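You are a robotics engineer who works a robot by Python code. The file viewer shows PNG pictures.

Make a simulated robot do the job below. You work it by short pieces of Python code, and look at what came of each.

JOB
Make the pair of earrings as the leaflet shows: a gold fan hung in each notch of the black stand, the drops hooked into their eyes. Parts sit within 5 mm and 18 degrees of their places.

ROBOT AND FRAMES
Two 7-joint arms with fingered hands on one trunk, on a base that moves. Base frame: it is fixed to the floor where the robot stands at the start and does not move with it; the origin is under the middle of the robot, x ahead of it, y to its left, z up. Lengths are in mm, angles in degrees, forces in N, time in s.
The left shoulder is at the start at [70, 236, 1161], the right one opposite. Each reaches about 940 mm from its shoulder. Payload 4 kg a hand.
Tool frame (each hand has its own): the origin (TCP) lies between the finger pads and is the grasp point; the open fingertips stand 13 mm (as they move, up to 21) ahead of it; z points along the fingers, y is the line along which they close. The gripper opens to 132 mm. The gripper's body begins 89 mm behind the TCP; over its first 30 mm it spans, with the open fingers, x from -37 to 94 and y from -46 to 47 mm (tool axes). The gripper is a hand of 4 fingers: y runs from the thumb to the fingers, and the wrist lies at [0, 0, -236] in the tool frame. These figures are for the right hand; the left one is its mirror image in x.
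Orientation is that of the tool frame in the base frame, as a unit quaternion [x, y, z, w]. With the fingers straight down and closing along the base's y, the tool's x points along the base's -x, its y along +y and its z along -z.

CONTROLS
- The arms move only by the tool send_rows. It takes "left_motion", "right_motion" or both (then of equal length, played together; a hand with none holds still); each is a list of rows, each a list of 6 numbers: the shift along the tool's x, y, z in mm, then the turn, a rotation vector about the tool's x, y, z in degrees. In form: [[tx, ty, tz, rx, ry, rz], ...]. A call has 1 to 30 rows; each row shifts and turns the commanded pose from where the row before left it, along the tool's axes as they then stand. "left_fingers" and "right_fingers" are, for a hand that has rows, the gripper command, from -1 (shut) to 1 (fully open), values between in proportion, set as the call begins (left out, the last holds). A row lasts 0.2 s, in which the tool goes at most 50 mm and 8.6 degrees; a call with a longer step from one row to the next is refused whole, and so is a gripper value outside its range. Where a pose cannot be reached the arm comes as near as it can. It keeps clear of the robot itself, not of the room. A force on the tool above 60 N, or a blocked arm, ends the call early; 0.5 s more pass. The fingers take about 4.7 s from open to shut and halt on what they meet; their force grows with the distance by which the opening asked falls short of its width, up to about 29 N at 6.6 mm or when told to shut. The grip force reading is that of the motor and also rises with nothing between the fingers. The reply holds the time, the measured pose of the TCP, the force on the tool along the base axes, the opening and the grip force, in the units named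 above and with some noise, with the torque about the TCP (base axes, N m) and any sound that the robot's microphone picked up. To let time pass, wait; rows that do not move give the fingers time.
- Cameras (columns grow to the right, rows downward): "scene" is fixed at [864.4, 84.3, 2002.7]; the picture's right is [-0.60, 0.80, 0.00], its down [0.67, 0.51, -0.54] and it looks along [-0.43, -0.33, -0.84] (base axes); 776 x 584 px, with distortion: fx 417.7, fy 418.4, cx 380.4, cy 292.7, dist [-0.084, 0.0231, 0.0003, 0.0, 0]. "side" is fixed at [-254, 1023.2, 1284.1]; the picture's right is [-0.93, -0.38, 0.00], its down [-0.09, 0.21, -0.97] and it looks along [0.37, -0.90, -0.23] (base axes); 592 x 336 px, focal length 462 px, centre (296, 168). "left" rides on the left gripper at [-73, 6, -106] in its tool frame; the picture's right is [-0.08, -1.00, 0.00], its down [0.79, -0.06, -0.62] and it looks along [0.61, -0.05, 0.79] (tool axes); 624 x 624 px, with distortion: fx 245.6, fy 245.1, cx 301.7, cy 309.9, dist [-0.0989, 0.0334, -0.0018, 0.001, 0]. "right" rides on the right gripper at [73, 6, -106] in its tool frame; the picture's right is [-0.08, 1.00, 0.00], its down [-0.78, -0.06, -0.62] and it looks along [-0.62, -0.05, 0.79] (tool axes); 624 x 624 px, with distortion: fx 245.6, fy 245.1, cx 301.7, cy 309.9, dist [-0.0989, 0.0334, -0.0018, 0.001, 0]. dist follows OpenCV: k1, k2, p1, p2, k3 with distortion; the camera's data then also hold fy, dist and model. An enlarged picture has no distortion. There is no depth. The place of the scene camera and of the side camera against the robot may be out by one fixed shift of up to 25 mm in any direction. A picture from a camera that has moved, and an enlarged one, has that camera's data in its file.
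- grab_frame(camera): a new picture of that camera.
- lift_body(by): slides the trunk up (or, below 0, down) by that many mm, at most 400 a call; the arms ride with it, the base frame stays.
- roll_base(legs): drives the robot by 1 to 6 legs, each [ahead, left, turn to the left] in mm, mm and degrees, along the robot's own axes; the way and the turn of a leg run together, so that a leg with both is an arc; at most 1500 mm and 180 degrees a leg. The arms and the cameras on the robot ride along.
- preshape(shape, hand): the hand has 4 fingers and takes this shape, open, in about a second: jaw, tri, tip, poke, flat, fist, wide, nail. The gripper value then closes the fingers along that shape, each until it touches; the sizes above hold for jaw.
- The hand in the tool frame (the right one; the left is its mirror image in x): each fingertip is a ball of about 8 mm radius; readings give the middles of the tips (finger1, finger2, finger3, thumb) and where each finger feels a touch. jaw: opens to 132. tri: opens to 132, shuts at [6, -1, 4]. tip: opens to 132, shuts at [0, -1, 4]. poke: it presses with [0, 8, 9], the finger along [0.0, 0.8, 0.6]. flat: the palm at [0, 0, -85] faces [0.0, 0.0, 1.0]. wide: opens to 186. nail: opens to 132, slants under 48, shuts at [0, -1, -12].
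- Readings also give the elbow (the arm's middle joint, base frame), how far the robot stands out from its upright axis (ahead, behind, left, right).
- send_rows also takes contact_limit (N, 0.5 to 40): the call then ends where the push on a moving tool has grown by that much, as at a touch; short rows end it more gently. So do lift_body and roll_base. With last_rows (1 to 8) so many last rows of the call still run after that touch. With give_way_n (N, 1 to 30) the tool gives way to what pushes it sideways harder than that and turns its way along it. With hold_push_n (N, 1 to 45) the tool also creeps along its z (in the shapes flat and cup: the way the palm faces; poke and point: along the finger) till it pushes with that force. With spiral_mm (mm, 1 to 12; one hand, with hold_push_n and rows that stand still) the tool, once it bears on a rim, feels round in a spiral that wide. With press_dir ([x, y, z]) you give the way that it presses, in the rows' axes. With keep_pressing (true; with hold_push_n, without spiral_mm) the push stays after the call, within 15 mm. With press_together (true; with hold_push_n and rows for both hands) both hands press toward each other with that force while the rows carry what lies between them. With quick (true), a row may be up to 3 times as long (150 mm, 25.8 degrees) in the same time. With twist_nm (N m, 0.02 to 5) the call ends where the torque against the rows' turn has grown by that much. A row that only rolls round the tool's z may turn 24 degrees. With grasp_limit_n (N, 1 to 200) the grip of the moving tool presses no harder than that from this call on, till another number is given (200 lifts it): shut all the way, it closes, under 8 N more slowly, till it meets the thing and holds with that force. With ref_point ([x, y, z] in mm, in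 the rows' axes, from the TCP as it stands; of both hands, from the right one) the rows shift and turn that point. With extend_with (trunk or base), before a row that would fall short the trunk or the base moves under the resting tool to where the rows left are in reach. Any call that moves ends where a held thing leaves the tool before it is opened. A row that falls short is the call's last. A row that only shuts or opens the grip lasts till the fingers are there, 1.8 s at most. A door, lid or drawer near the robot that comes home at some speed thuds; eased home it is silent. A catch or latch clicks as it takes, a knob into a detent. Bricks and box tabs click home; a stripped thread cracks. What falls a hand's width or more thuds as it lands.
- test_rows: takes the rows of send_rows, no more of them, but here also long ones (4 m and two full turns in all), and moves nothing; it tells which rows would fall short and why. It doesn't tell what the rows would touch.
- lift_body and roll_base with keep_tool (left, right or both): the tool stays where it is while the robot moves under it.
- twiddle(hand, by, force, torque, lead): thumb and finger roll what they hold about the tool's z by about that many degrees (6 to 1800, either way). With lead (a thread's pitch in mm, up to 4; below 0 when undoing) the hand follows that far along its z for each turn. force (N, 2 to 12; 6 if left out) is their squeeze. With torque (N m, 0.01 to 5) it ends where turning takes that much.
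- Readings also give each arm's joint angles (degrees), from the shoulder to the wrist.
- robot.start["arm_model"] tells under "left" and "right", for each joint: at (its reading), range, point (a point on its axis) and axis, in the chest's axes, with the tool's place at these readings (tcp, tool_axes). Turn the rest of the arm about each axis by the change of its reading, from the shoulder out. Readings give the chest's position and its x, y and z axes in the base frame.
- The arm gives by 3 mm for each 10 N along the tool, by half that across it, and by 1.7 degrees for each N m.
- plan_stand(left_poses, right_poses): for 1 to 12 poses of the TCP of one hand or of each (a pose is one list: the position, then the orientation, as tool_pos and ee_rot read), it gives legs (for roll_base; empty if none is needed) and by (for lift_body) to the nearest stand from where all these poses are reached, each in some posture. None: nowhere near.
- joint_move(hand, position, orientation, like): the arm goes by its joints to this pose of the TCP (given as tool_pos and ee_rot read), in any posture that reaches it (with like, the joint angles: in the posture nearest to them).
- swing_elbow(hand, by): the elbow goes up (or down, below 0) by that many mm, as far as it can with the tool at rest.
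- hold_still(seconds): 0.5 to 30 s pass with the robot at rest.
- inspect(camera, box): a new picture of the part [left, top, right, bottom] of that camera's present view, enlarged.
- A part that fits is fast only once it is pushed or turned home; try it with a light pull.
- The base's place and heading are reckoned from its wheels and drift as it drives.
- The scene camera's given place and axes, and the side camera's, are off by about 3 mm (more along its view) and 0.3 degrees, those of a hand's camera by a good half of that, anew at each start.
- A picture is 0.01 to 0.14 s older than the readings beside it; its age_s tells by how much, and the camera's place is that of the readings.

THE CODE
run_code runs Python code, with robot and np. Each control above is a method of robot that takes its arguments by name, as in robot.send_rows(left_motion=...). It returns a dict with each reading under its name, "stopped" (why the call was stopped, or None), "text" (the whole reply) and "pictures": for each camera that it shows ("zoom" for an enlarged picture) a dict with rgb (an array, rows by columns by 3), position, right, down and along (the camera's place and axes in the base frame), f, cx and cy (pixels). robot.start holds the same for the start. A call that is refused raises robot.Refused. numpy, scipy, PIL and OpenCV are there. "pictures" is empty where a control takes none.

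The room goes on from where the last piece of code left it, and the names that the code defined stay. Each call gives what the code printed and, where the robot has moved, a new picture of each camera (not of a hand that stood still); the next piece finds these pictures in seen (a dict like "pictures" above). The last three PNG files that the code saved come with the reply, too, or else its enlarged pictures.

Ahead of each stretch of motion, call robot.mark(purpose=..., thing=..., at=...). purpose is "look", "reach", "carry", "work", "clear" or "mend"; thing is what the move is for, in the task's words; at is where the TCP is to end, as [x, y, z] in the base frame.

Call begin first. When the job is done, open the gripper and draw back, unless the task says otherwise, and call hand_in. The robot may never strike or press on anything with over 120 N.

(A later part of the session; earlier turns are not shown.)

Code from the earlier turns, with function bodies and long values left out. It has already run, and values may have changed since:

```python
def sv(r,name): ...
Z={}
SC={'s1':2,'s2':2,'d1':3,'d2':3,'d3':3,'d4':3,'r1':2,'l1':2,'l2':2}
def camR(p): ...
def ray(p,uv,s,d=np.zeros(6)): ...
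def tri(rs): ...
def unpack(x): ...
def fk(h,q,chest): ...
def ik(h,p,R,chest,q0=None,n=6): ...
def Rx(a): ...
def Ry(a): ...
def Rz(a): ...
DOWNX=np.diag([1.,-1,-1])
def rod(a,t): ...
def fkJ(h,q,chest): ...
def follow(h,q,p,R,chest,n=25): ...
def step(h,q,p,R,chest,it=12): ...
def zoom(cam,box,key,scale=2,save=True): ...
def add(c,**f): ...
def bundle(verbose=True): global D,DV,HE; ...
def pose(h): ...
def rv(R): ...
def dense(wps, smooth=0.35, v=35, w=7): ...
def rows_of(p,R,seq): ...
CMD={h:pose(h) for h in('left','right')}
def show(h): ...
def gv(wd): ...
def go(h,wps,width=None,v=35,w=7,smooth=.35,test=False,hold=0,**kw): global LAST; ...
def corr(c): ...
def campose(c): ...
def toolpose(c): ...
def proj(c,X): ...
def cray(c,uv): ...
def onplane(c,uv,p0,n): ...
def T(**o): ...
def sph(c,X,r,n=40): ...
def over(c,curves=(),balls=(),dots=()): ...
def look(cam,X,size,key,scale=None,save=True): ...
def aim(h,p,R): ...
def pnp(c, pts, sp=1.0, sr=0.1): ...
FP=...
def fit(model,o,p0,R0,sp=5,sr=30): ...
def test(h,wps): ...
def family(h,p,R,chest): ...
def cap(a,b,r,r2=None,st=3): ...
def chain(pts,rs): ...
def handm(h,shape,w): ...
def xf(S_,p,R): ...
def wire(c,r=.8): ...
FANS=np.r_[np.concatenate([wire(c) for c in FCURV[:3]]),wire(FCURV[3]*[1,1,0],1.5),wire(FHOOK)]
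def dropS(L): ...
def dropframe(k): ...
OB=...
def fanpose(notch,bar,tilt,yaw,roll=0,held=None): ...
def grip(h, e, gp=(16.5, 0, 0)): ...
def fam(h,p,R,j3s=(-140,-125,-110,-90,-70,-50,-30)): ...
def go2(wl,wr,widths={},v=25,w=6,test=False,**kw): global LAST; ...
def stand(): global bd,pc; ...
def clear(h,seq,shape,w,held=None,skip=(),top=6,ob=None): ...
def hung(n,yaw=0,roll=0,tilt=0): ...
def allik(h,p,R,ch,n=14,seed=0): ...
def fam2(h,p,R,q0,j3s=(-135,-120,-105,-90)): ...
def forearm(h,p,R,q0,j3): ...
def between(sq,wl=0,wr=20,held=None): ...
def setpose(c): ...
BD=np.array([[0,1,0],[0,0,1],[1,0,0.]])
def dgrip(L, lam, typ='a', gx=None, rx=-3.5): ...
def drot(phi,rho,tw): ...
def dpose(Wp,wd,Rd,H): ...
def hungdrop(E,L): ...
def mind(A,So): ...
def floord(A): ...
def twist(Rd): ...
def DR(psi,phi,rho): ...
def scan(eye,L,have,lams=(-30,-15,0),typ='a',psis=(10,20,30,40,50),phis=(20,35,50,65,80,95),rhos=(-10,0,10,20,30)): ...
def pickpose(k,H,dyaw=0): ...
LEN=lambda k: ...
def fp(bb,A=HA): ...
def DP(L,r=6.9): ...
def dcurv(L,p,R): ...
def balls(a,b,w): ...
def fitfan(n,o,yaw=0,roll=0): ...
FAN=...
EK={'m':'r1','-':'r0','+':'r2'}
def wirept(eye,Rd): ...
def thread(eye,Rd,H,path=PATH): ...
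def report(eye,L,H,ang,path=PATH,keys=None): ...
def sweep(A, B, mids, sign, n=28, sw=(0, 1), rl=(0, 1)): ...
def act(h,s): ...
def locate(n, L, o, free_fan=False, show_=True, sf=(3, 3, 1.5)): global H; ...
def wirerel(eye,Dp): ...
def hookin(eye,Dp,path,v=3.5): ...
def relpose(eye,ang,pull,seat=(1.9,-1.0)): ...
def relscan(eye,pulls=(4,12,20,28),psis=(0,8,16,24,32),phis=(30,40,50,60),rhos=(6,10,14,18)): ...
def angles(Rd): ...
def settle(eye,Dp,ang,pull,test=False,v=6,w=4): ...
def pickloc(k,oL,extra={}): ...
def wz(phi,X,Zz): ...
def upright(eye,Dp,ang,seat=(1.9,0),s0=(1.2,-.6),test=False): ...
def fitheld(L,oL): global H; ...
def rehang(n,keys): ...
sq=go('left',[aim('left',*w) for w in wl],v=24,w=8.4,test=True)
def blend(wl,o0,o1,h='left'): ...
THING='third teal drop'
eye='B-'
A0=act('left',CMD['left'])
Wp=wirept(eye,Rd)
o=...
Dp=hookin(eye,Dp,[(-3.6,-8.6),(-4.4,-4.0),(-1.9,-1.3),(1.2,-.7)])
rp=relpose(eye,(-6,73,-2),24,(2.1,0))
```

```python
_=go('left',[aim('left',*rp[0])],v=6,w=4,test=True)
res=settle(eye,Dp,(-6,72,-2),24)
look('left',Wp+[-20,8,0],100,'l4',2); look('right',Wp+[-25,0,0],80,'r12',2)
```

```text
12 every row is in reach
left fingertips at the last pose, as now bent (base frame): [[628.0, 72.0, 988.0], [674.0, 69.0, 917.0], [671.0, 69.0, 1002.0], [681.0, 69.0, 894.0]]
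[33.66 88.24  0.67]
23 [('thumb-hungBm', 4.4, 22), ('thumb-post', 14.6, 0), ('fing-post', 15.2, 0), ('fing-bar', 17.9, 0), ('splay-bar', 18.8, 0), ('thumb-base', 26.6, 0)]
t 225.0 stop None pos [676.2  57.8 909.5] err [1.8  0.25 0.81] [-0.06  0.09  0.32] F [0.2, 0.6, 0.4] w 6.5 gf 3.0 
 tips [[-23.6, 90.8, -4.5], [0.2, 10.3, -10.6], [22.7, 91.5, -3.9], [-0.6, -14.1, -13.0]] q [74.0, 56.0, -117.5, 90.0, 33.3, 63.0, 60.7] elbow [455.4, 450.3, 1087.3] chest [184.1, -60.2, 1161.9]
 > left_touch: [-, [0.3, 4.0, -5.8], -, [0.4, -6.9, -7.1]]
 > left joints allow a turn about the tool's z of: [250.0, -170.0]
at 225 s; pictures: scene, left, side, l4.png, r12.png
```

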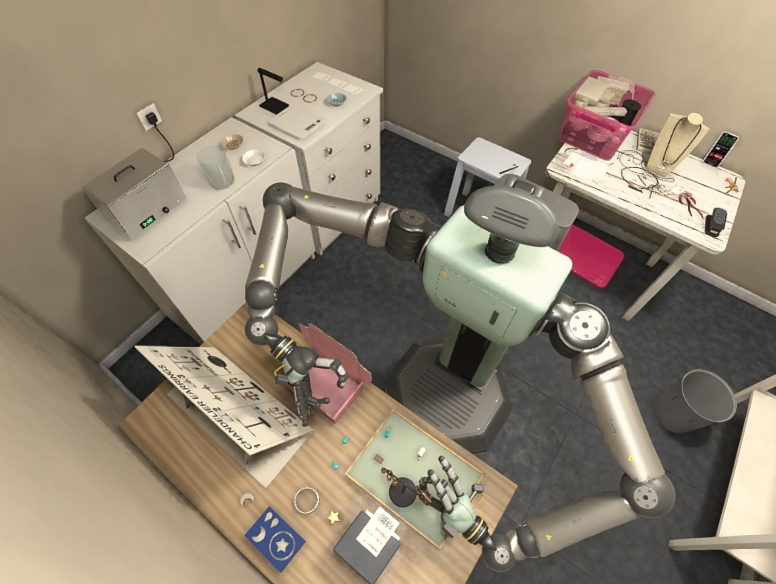

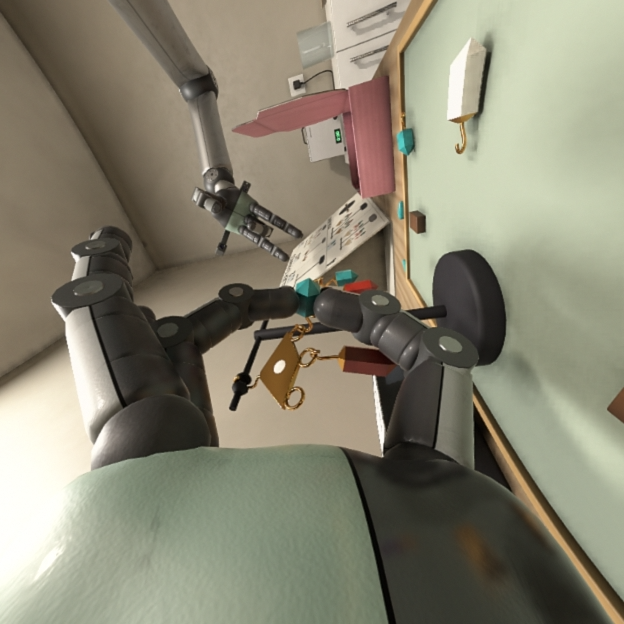

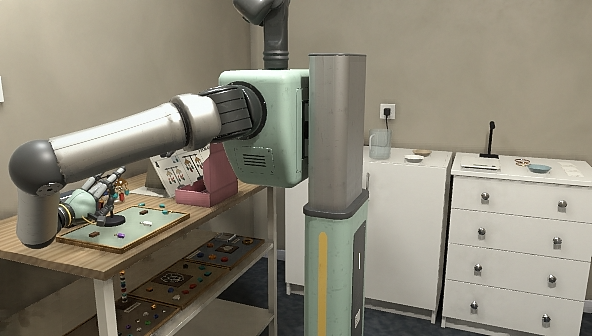

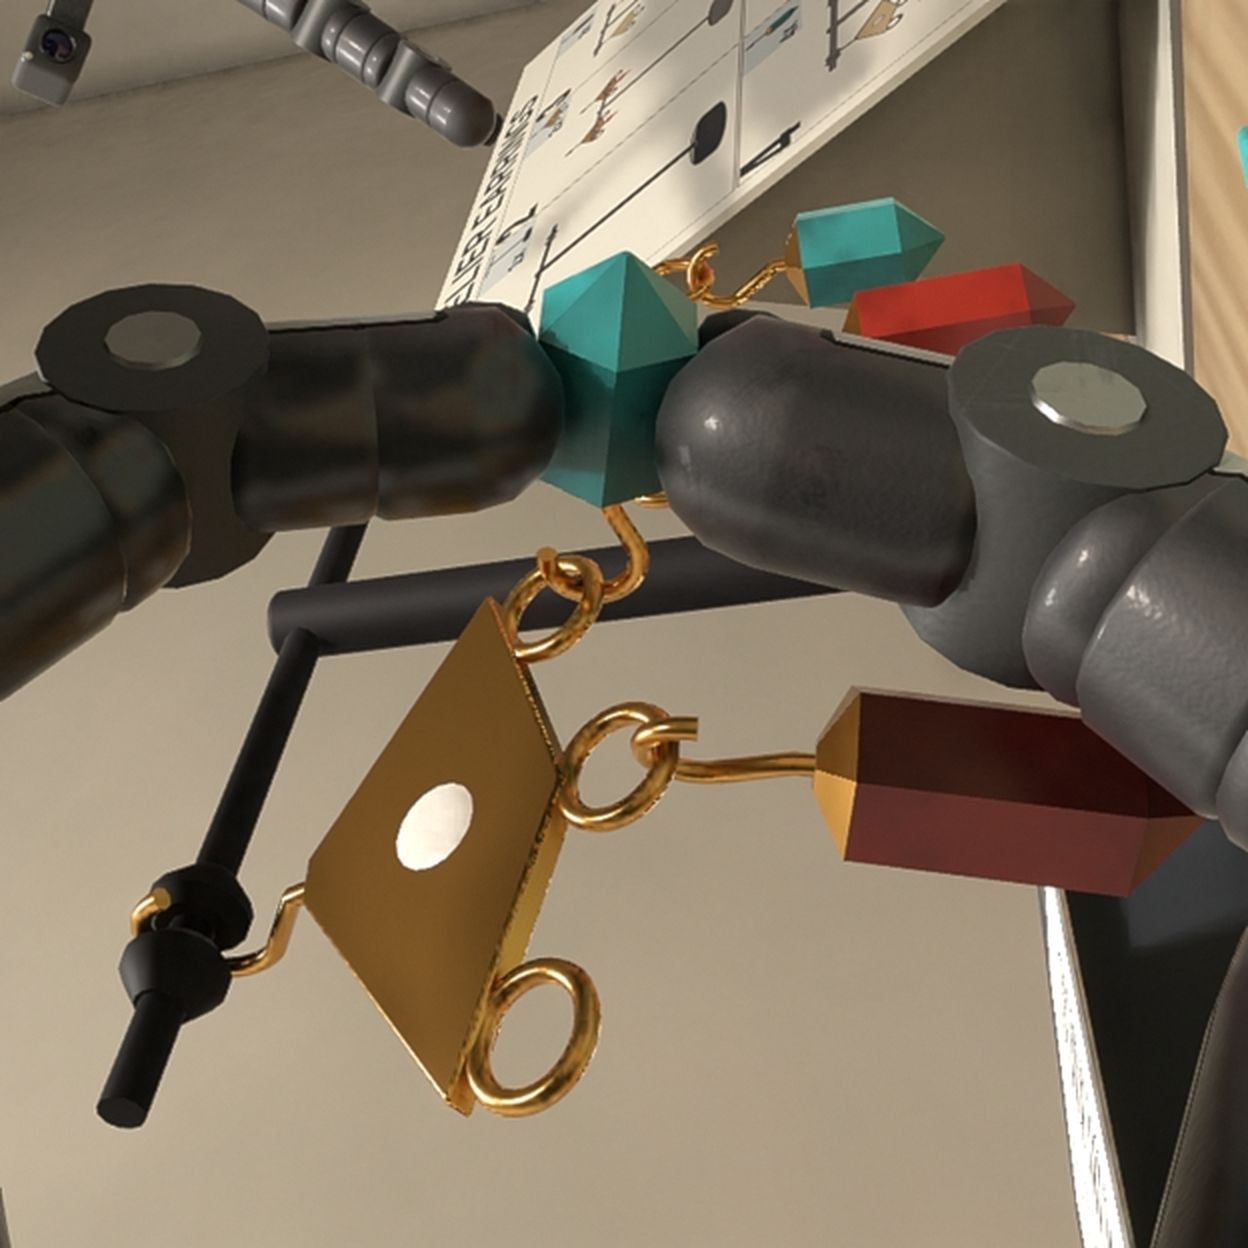

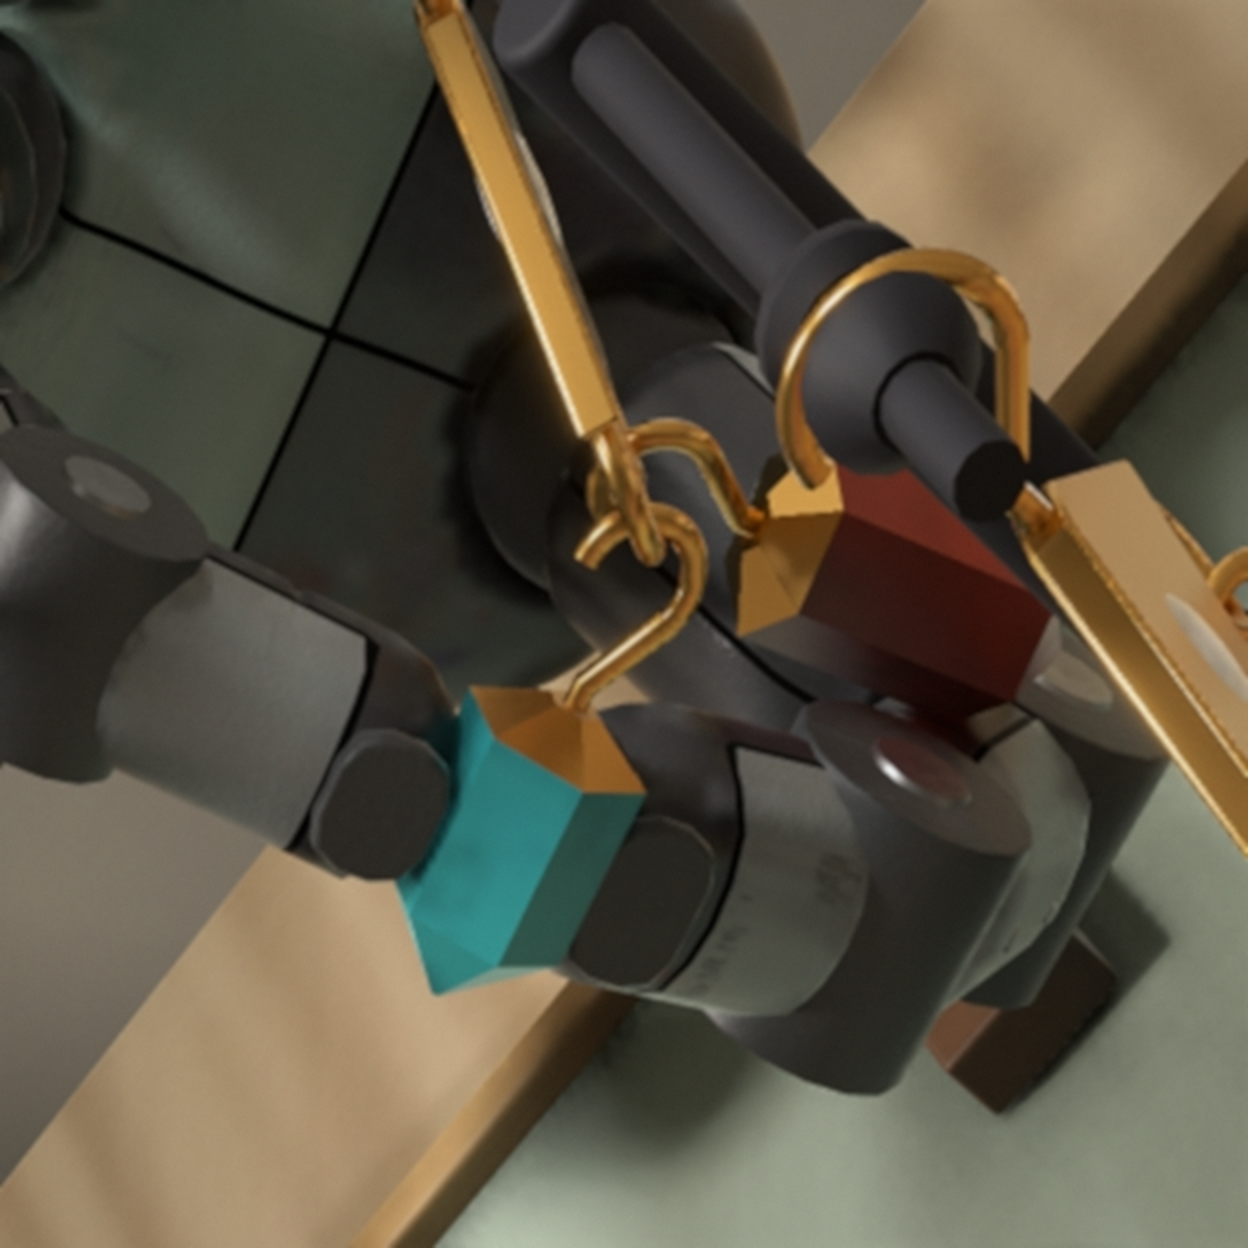

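```python
c0=CMD['left']
tgt=c0[0]+np.array([-10,1,-2.])
robot.mark(purpose='clear',thing=THING,at=[float(x) for x in tgt])
r=go('left',[c0],width=17,hold=1)
r=go('left',[(tgt,c0[1])],v=4)
look('left',Wp+[0,12,-8],110,'l4',2)
```

```text
t 226.7 stop None pos [676.1  57.7 909.2] err [1.7  0.15 0.51] [-0.05  0.25  0.31] F [-0.5, -0.2, 1.1] w 17.1 gf 0.1 
 tips [[-23.0, 99.4, -10.6], [0.6, 17.0, -9.3], [23.3, 102.1, -11.4], [0.0, -18.7, -12.1]] q [74.0, 56.0, -117.5, 90.0, 33.2, 63.0, 60.7] elbow [455.4, 450.3, 1087.3] chest [184.1, -60.2, 1161.9]
 > left_mean force: [-0.22, 0.11, -0.09]
 > right_mean force: [0.1, 0.05, -0.02]
 > left joints allow a turn about the tool's z of: [250.0, -170.0]
t 227.9 stop None pos [665.4  57.5 905.3] err [ 1.   -1.05 -1.39] [-0.05  0.25  0.31] F [-0.1, -0.2, 0.3] w 17.1 gf 0.1 
 tips [[-23.0, 99.4, -10.6], [0.6, 17.0, -9.3], [23.6, 102.8, -11.6], [0.0, -18.7, -12.1]] q [75.2, 56.4, -120.5, 91.5, 34.9, 62.2, 60.5] elbow [453.1, 451.5, 1094.4] chest [182.5, -60.0, 1162.3]
 > left joints allow a turn about the tool's z of: [250.0, -170.0]
at 228 s; pictures: scene, left, side, l4.png
```

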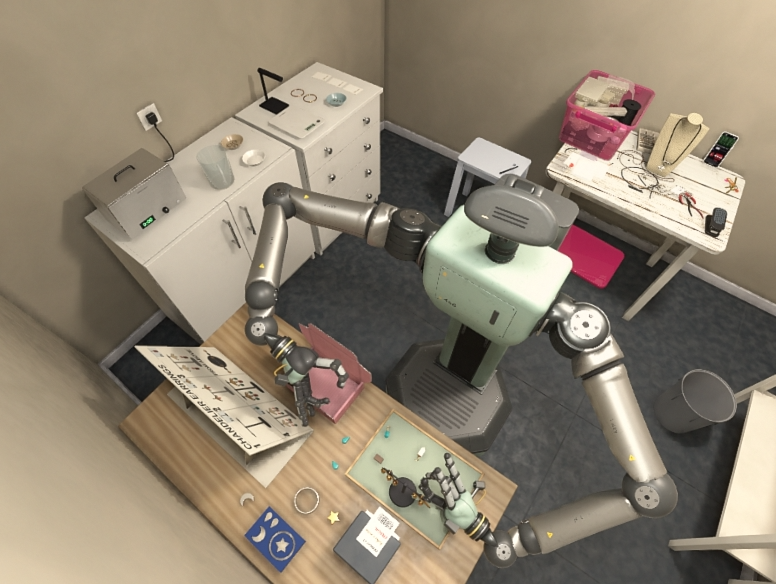

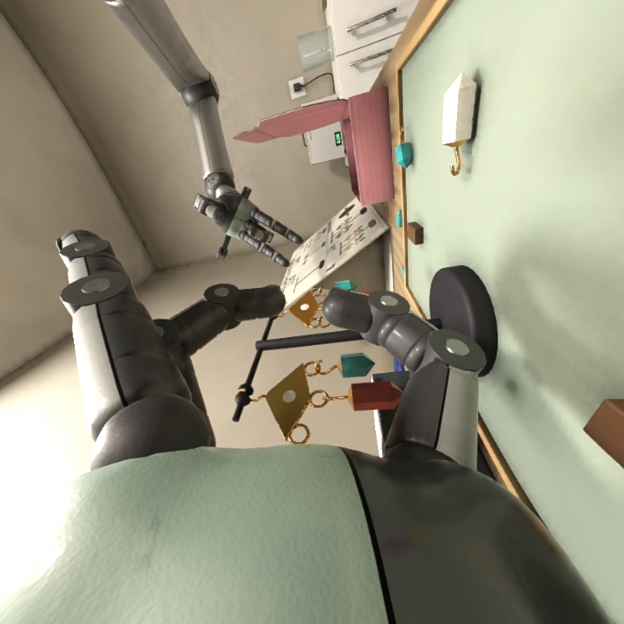

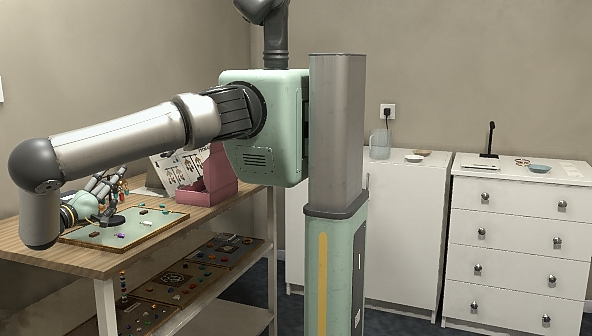

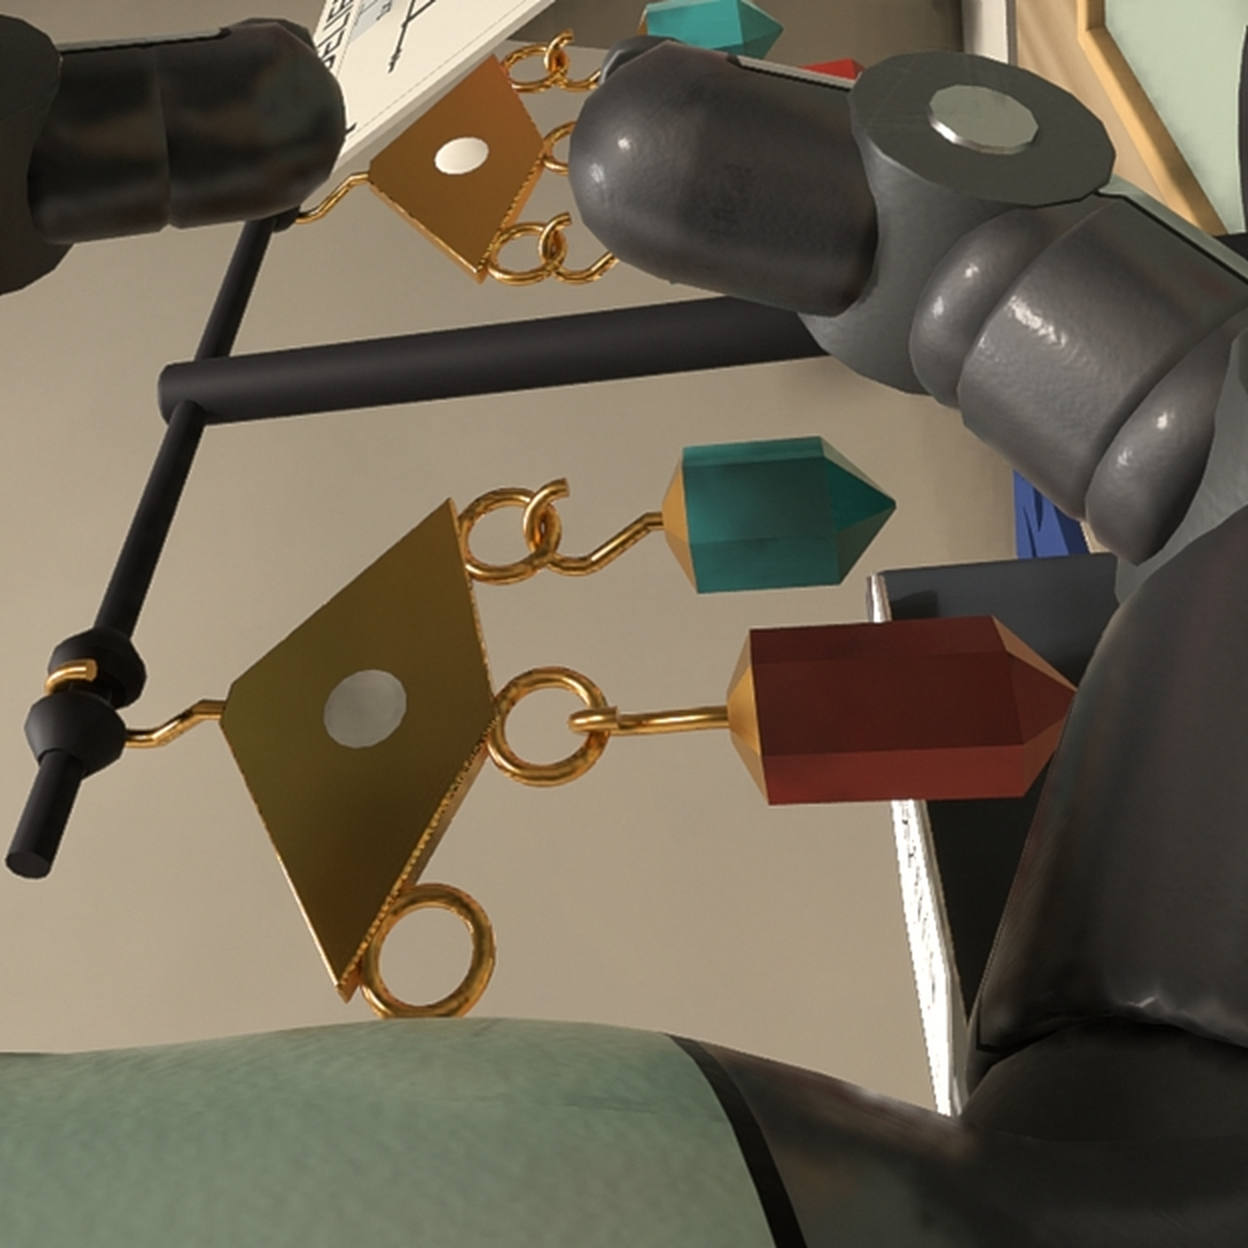

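```python
look('left',Wp+[0,16,-6],110,'l4',2); look('scene',[715,37,900],130,'s6',2)
```

```text
at 228 s; pictures: l4.png, s6.png
```

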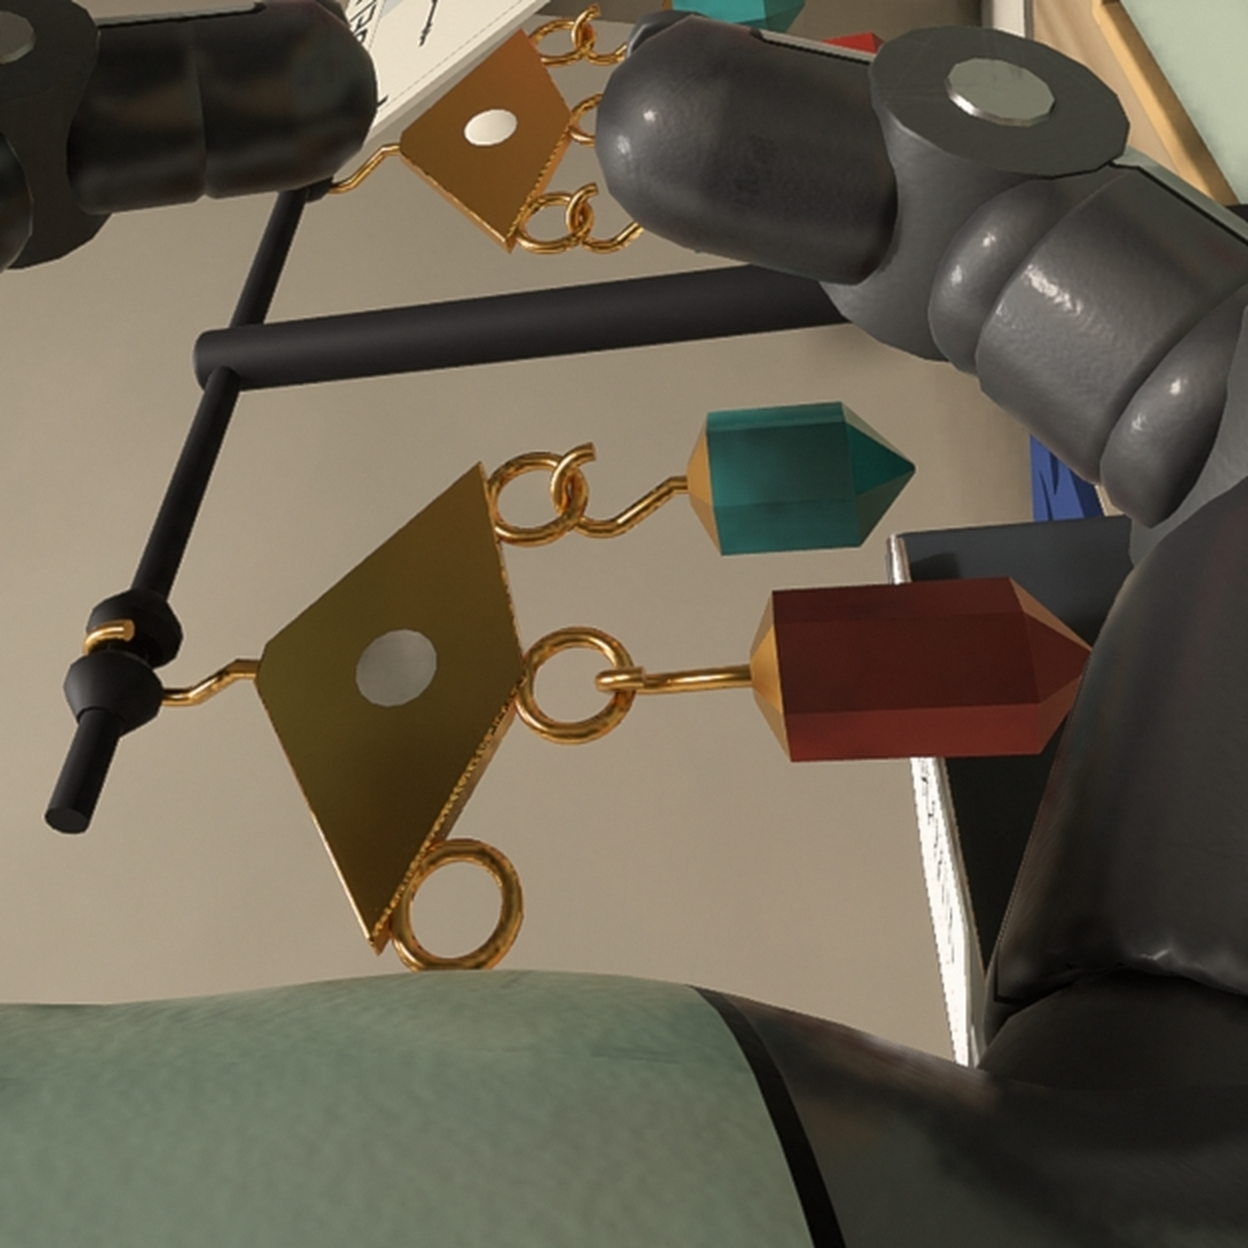

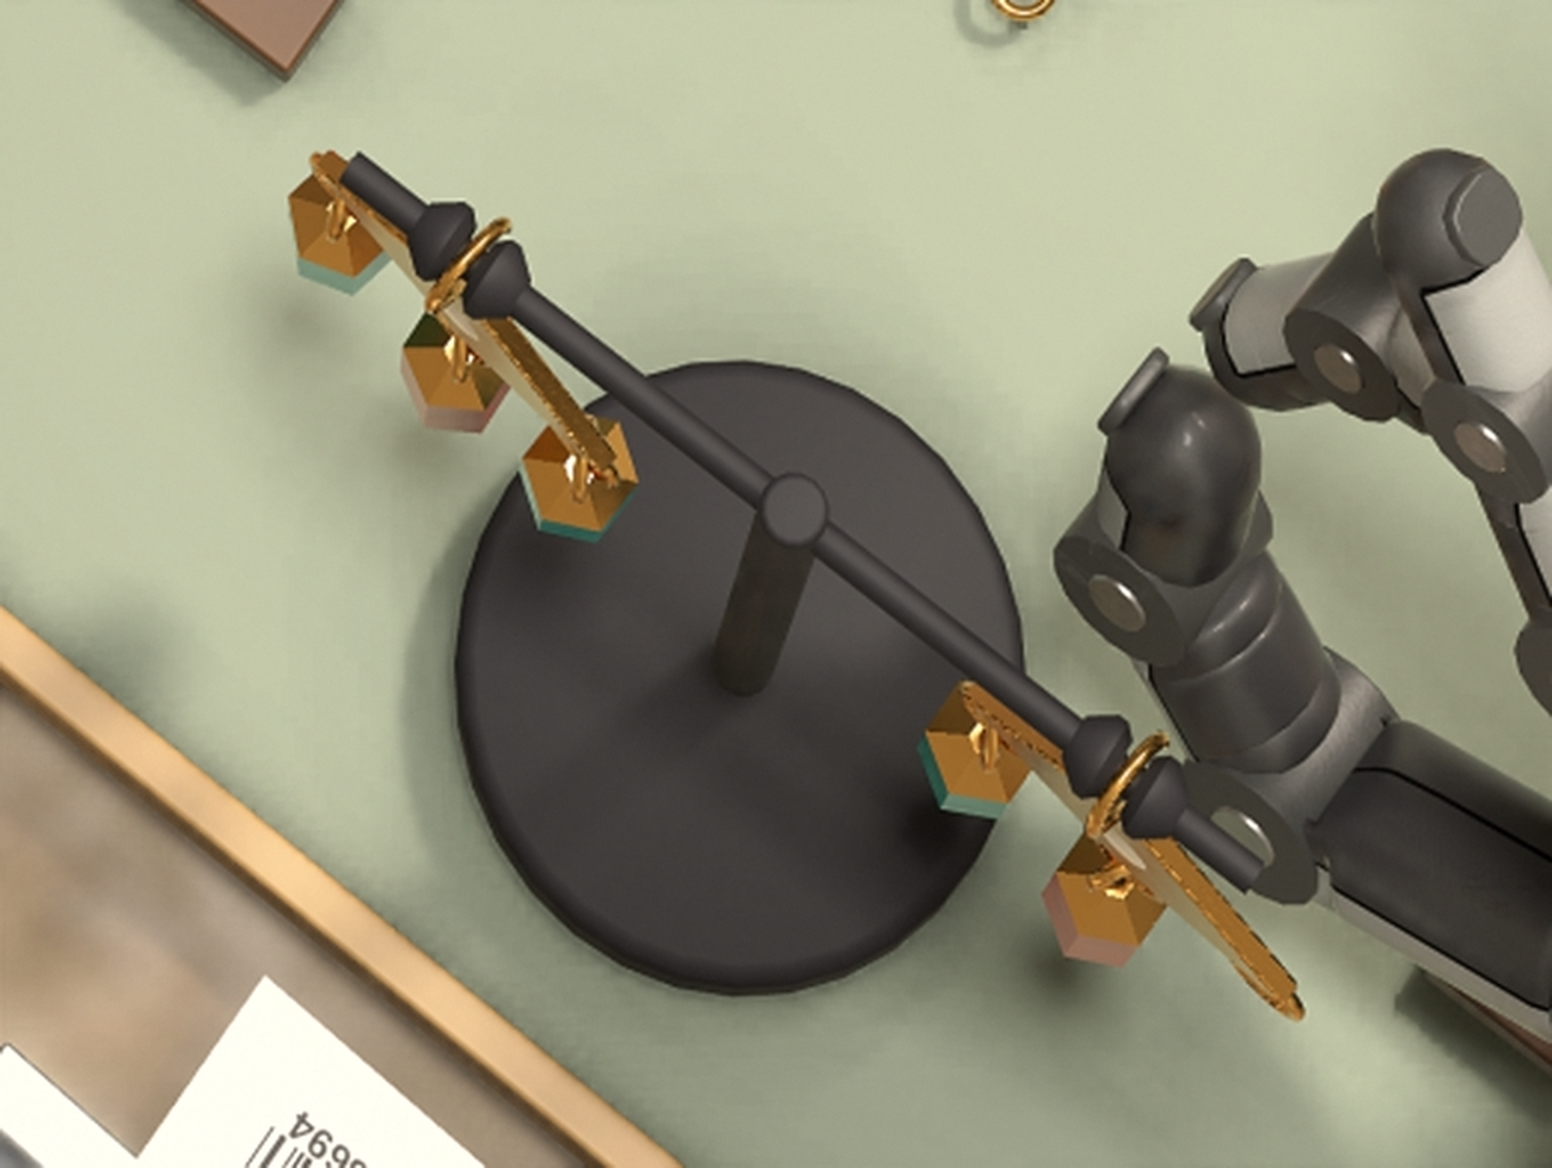

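```python
o={'l4':dict(r0=(536,499),r1=(577,686),r2=(457,907),dot=(396,668),c0=(478,463),c2=(369,941),end=(129,629)),
   's6':dict(e0=(962,684),e2=(1303,1018))}
F=fitfan('nB',o,yaw=-7,roll=6); FAN['B']=F; OB['hungB']=xf(FANS,*F); rehang('B','m-')
print([(j['range']) for j in robot.start['arm_model']['left']['joints']] if 'joints' in robot.start['arm_model']['left'] else robot.start['arm_model']['left'].keys())
def eyec(eye): return FAN[eye[0]][0]+FAN[eye[0]][1]@np.array(FP[EK[eye[1]]],float)
def hpose(eye,tw): # pose of a hanging drop
    return (eyec(eye)+[0,0,-4.8-11.6],Rz(tw)@BD)
def boxS(L):
    pts=[[x,y,z,0.3] for x in np.arange(-L+3,-1.9,2.0) for y,z in [(a,b) for a in (-6,-3,0,3,6) for b in (-6,-3,0,3,6) if abs(a)==6 or abs(b)==6]]
    S=dropS(L); S=S[S[:,3]<1.5]
    return np.vstack([np.array(pts,float),S,[[-L+1,0,0,1]]])
TW={'B-':28,'Bm':-33,'A+':27,'Am':32,'A-':16}
def sethung(eye): OB['hung'+eye]=xf(boxS(29 if eye[1]=='m' else 22),*hpose(eye,TW[eye]))
for e in TW: sethung(e)
for e in TW:
    p,R=hpose(e,TW[e]); L=29 if e[1]=='m' else 22
    print(e,p.round(1))
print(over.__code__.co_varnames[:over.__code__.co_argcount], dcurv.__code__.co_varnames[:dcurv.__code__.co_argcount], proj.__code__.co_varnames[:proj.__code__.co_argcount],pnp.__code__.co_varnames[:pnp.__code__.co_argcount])
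hm=handm('left','nail',12); print({k:v.shape for k,v in hm.items()}); print(hm['fing'][:14].round(1)); print(hm['thumb'][:14].round(1))
def sqpose(eye,psi,rho,dx=-10,zt=-12,back=0,phi=0):
    c=hpose(eye,0)[0]+[0,back,dx]; R=DR(psi,phi,rho)@DOWNX.T
    return (c-R@np.array([0,-1.2,zt]),R)
print(sqpose('B-',0,0))
for rho in (10,14,18):
  for psi in (16,0,-17):
    print(rho,psi,end=' '); clear('left',[sqpose('B-',psi,rho)],'nail',13,skip=('hungB-',),top=4)
```

```text
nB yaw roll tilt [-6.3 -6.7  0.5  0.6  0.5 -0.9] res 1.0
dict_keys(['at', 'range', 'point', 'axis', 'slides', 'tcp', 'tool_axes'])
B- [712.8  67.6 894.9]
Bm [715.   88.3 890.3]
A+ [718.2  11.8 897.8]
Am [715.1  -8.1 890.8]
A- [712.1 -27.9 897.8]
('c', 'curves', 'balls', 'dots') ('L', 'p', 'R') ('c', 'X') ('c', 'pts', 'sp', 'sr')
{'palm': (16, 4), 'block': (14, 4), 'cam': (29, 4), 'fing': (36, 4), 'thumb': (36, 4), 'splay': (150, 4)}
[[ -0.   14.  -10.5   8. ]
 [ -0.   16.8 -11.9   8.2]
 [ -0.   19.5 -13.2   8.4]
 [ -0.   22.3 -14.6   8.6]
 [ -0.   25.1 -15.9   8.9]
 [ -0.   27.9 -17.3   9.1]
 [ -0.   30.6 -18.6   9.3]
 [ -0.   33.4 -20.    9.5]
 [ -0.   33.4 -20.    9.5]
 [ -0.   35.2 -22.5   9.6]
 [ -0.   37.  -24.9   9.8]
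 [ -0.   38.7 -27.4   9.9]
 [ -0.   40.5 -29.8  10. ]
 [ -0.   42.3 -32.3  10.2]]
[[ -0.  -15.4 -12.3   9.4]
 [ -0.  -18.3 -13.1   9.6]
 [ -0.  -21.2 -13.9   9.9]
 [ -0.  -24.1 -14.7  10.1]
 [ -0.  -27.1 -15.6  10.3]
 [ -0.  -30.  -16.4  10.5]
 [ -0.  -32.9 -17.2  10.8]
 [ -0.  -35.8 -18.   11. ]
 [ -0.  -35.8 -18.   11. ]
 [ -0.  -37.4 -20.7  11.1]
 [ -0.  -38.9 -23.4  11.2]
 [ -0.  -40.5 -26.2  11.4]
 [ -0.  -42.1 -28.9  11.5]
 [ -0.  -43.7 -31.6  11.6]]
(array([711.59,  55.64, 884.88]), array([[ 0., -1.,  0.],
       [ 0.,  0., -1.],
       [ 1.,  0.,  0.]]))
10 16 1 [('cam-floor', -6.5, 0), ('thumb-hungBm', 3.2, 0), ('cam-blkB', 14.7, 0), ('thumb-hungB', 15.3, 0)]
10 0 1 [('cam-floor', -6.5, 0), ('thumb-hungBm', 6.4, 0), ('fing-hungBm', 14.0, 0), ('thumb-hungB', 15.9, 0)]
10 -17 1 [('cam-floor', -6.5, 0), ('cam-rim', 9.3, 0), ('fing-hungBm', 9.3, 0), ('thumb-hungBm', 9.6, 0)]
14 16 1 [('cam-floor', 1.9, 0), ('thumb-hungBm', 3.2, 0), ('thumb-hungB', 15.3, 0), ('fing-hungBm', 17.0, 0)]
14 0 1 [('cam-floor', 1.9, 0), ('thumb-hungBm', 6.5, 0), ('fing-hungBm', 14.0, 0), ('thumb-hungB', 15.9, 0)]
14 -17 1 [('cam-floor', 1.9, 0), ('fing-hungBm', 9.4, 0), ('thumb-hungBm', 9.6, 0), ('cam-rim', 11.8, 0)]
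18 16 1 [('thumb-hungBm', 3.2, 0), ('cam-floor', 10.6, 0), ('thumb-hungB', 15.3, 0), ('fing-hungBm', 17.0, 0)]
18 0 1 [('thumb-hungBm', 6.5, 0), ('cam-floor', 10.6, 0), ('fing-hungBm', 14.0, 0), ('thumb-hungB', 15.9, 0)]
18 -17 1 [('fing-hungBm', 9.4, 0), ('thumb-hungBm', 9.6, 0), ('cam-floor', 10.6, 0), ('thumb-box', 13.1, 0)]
at 228 s; pictures: none, as the robot has not moved
```

```python
print(np.round(robot.start['arm_model']['left']['range']))
FAN['B']=hung('nB',-6.4,-6.7,0); OB['hungB']=xf(FANS,*FAN['B'])
for e in TW: sethung(e)
for e in TW:
    p,R=hpose(e,TW[e]); print(e,p.round(1),np.round(proj(Z['s6'],p+R@np.array([-3,0,0.])))*1, SC.get('s6'))
A0=act('left',CMD['left'])
way=[sqpose('Bm',-3,3,dx=13,back=14,phi=62),sqpose('Bm',2,12,dx=3,back=36,phi=32),sqpose('Bm',5,18,dx=-3,back=36,phi=8),sqpose('Bm',6,19,dx=-5,back=27,phi=0)]
way[0]=(way[0][0]+[-44,0,0],way[0][1]); way[1]=(way[1][0]+[-22,0,0],way[1][1]); way[2]=(way[2][0]+[-5,0,0],way[2][1])
print([w[0].round(0) for w in way])
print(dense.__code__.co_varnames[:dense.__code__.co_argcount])
sq=dense([A0]+way,v=3,w=2) if dense.__code__.co_varnames[1]=='v' else dense(A0,way,v=3,w=2)
clear('left',sq,'nail',28)
rest=[sqpose('Bm',8,19,dx=-5),sqpose('B-',14,19),sqpose('B-',-19,19),sqpose('Bm',-19,19,dx=-8),sqpose('Bm',9,19,dx=-8),sqpose('Bm',9,19,dx=-8,back=30)]
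clear('left',dense([way[-1]]+rest[:2],v=2,w=2),'nail',28)
_=go('left',[aim('left',*w) for w in way+rest],v=24,w=8.4,test=True)
```

```text
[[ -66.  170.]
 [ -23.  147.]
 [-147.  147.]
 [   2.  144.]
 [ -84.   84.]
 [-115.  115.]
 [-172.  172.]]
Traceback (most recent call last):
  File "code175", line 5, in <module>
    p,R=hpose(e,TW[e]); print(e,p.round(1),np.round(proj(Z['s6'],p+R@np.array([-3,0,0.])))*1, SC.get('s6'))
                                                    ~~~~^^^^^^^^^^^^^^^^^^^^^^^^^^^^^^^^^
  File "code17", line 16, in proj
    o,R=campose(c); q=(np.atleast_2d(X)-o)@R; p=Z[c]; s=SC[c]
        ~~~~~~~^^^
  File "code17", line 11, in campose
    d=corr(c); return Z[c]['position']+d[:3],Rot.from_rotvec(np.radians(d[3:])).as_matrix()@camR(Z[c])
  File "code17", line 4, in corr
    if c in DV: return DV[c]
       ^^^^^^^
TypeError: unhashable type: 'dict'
at 228 s; pictures: none, as the robot has not moved
```

```python
for e in TW:
    p,R=hpose(e,TW[e]); print(e,p.round(1),np.round(proj('s6',p+R@np.array([-3,0,0.]))))
A0=act('left',CMD['left'])
way=[sqpose('Bm',-3,3,dx=13,back=14,phi=62),sqpose('Bm',2,12,dx=3,back=36,phi=32),sqpose('Bm',5,18,dx=-3,back=36,phi=8),sqpose('Bm',6,19,dx=-5,back=27,phi=0)]
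way[0]=(way[0][0]+[-44,0,0],way[0][1]); way[1]=(way[1][0]+[-22,0,0],way[1][1]); way[2]=(way[2][0]+[-5,0,0],way[2][1])
print([w[0].round(0) for w in way])
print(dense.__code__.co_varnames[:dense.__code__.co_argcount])
sq=dense([A0]+way,v=3,w=2)
clear('left',sq,'nail',28)
rest=[sqpose('Bm',8,19,dx=-5),sqpose('B-',14,19),sqpose('B-',-19,19),sqpose('Bm',-19,19,dx=-8),sqpose('Bm',9,19,dx=-8),sqpose('Bm',9,19,dx=-8,back=30)]
clear('left',dense([way[-1]]+rest[:2],v=2,w=2),'nail',28)
_=go('left',[aim('left',*w) for w in way+rest],v=24,w=8.4,test=True)
```

```text
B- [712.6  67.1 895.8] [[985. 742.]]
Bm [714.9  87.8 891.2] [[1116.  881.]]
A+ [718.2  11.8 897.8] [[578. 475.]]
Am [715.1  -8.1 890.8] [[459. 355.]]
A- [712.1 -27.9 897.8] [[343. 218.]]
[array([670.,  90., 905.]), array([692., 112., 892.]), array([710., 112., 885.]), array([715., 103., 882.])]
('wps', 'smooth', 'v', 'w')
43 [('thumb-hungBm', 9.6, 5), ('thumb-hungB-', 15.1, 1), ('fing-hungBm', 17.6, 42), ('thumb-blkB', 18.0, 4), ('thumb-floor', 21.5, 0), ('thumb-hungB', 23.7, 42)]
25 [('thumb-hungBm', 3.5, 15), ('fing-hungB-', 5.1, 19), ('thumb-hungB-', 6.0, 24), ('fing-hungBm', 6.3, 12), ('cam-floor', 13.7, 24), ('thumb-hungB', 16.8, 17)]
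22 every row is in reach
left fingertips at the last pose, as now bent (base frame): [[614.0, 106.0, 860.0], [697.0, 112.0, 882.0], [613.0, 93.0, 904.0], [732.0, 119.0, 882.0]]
at 228 s; pictures: scene, side
```

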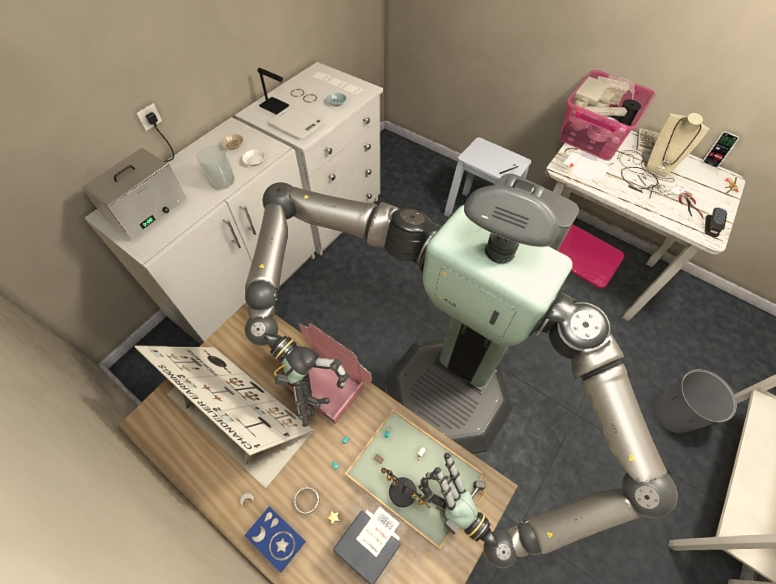

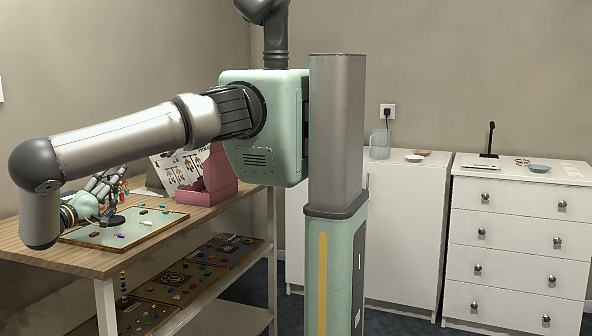

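```python
robot.mark(purpose='reach',thing='inner teal drop on the left fan',at=[float(x) for x in rest[1][0]])
r=go('left',[aim('left',*w) for w in way],width=30,v=14,w=7.5)
look('left',hpose('Bm',0)[0]+[0,0,5],130,'l4',2); look('scene',[715,80,895],110,'s6',2)
```

```text
t 230.6 stop None pos [714.7 101.3 882. ] err [ 1.07 -0.85  0.04] [-0.2   0.05  0.2 ] F [1.0, 0.0, -0.2] w 27.6 gf 0.0 
 tips [[-23.0, 99.4, -10.6], [0.0, 22.9, -10.7], [23.6, 102.8, -11.6], [0.4, -23.6, -12.6]] q [93.5, 63.7, -126.1, 99.2, 1.9, 45.0, -25.5] elbow [425.3, 476.6, 1151.0] chest [184.5, -59.4, 1160.1]
 > left joints allow a turn about the tool's z of: [150.0, -210.0]
at 231 s; pictures: scene, left, side, l4.png, s6.png
```

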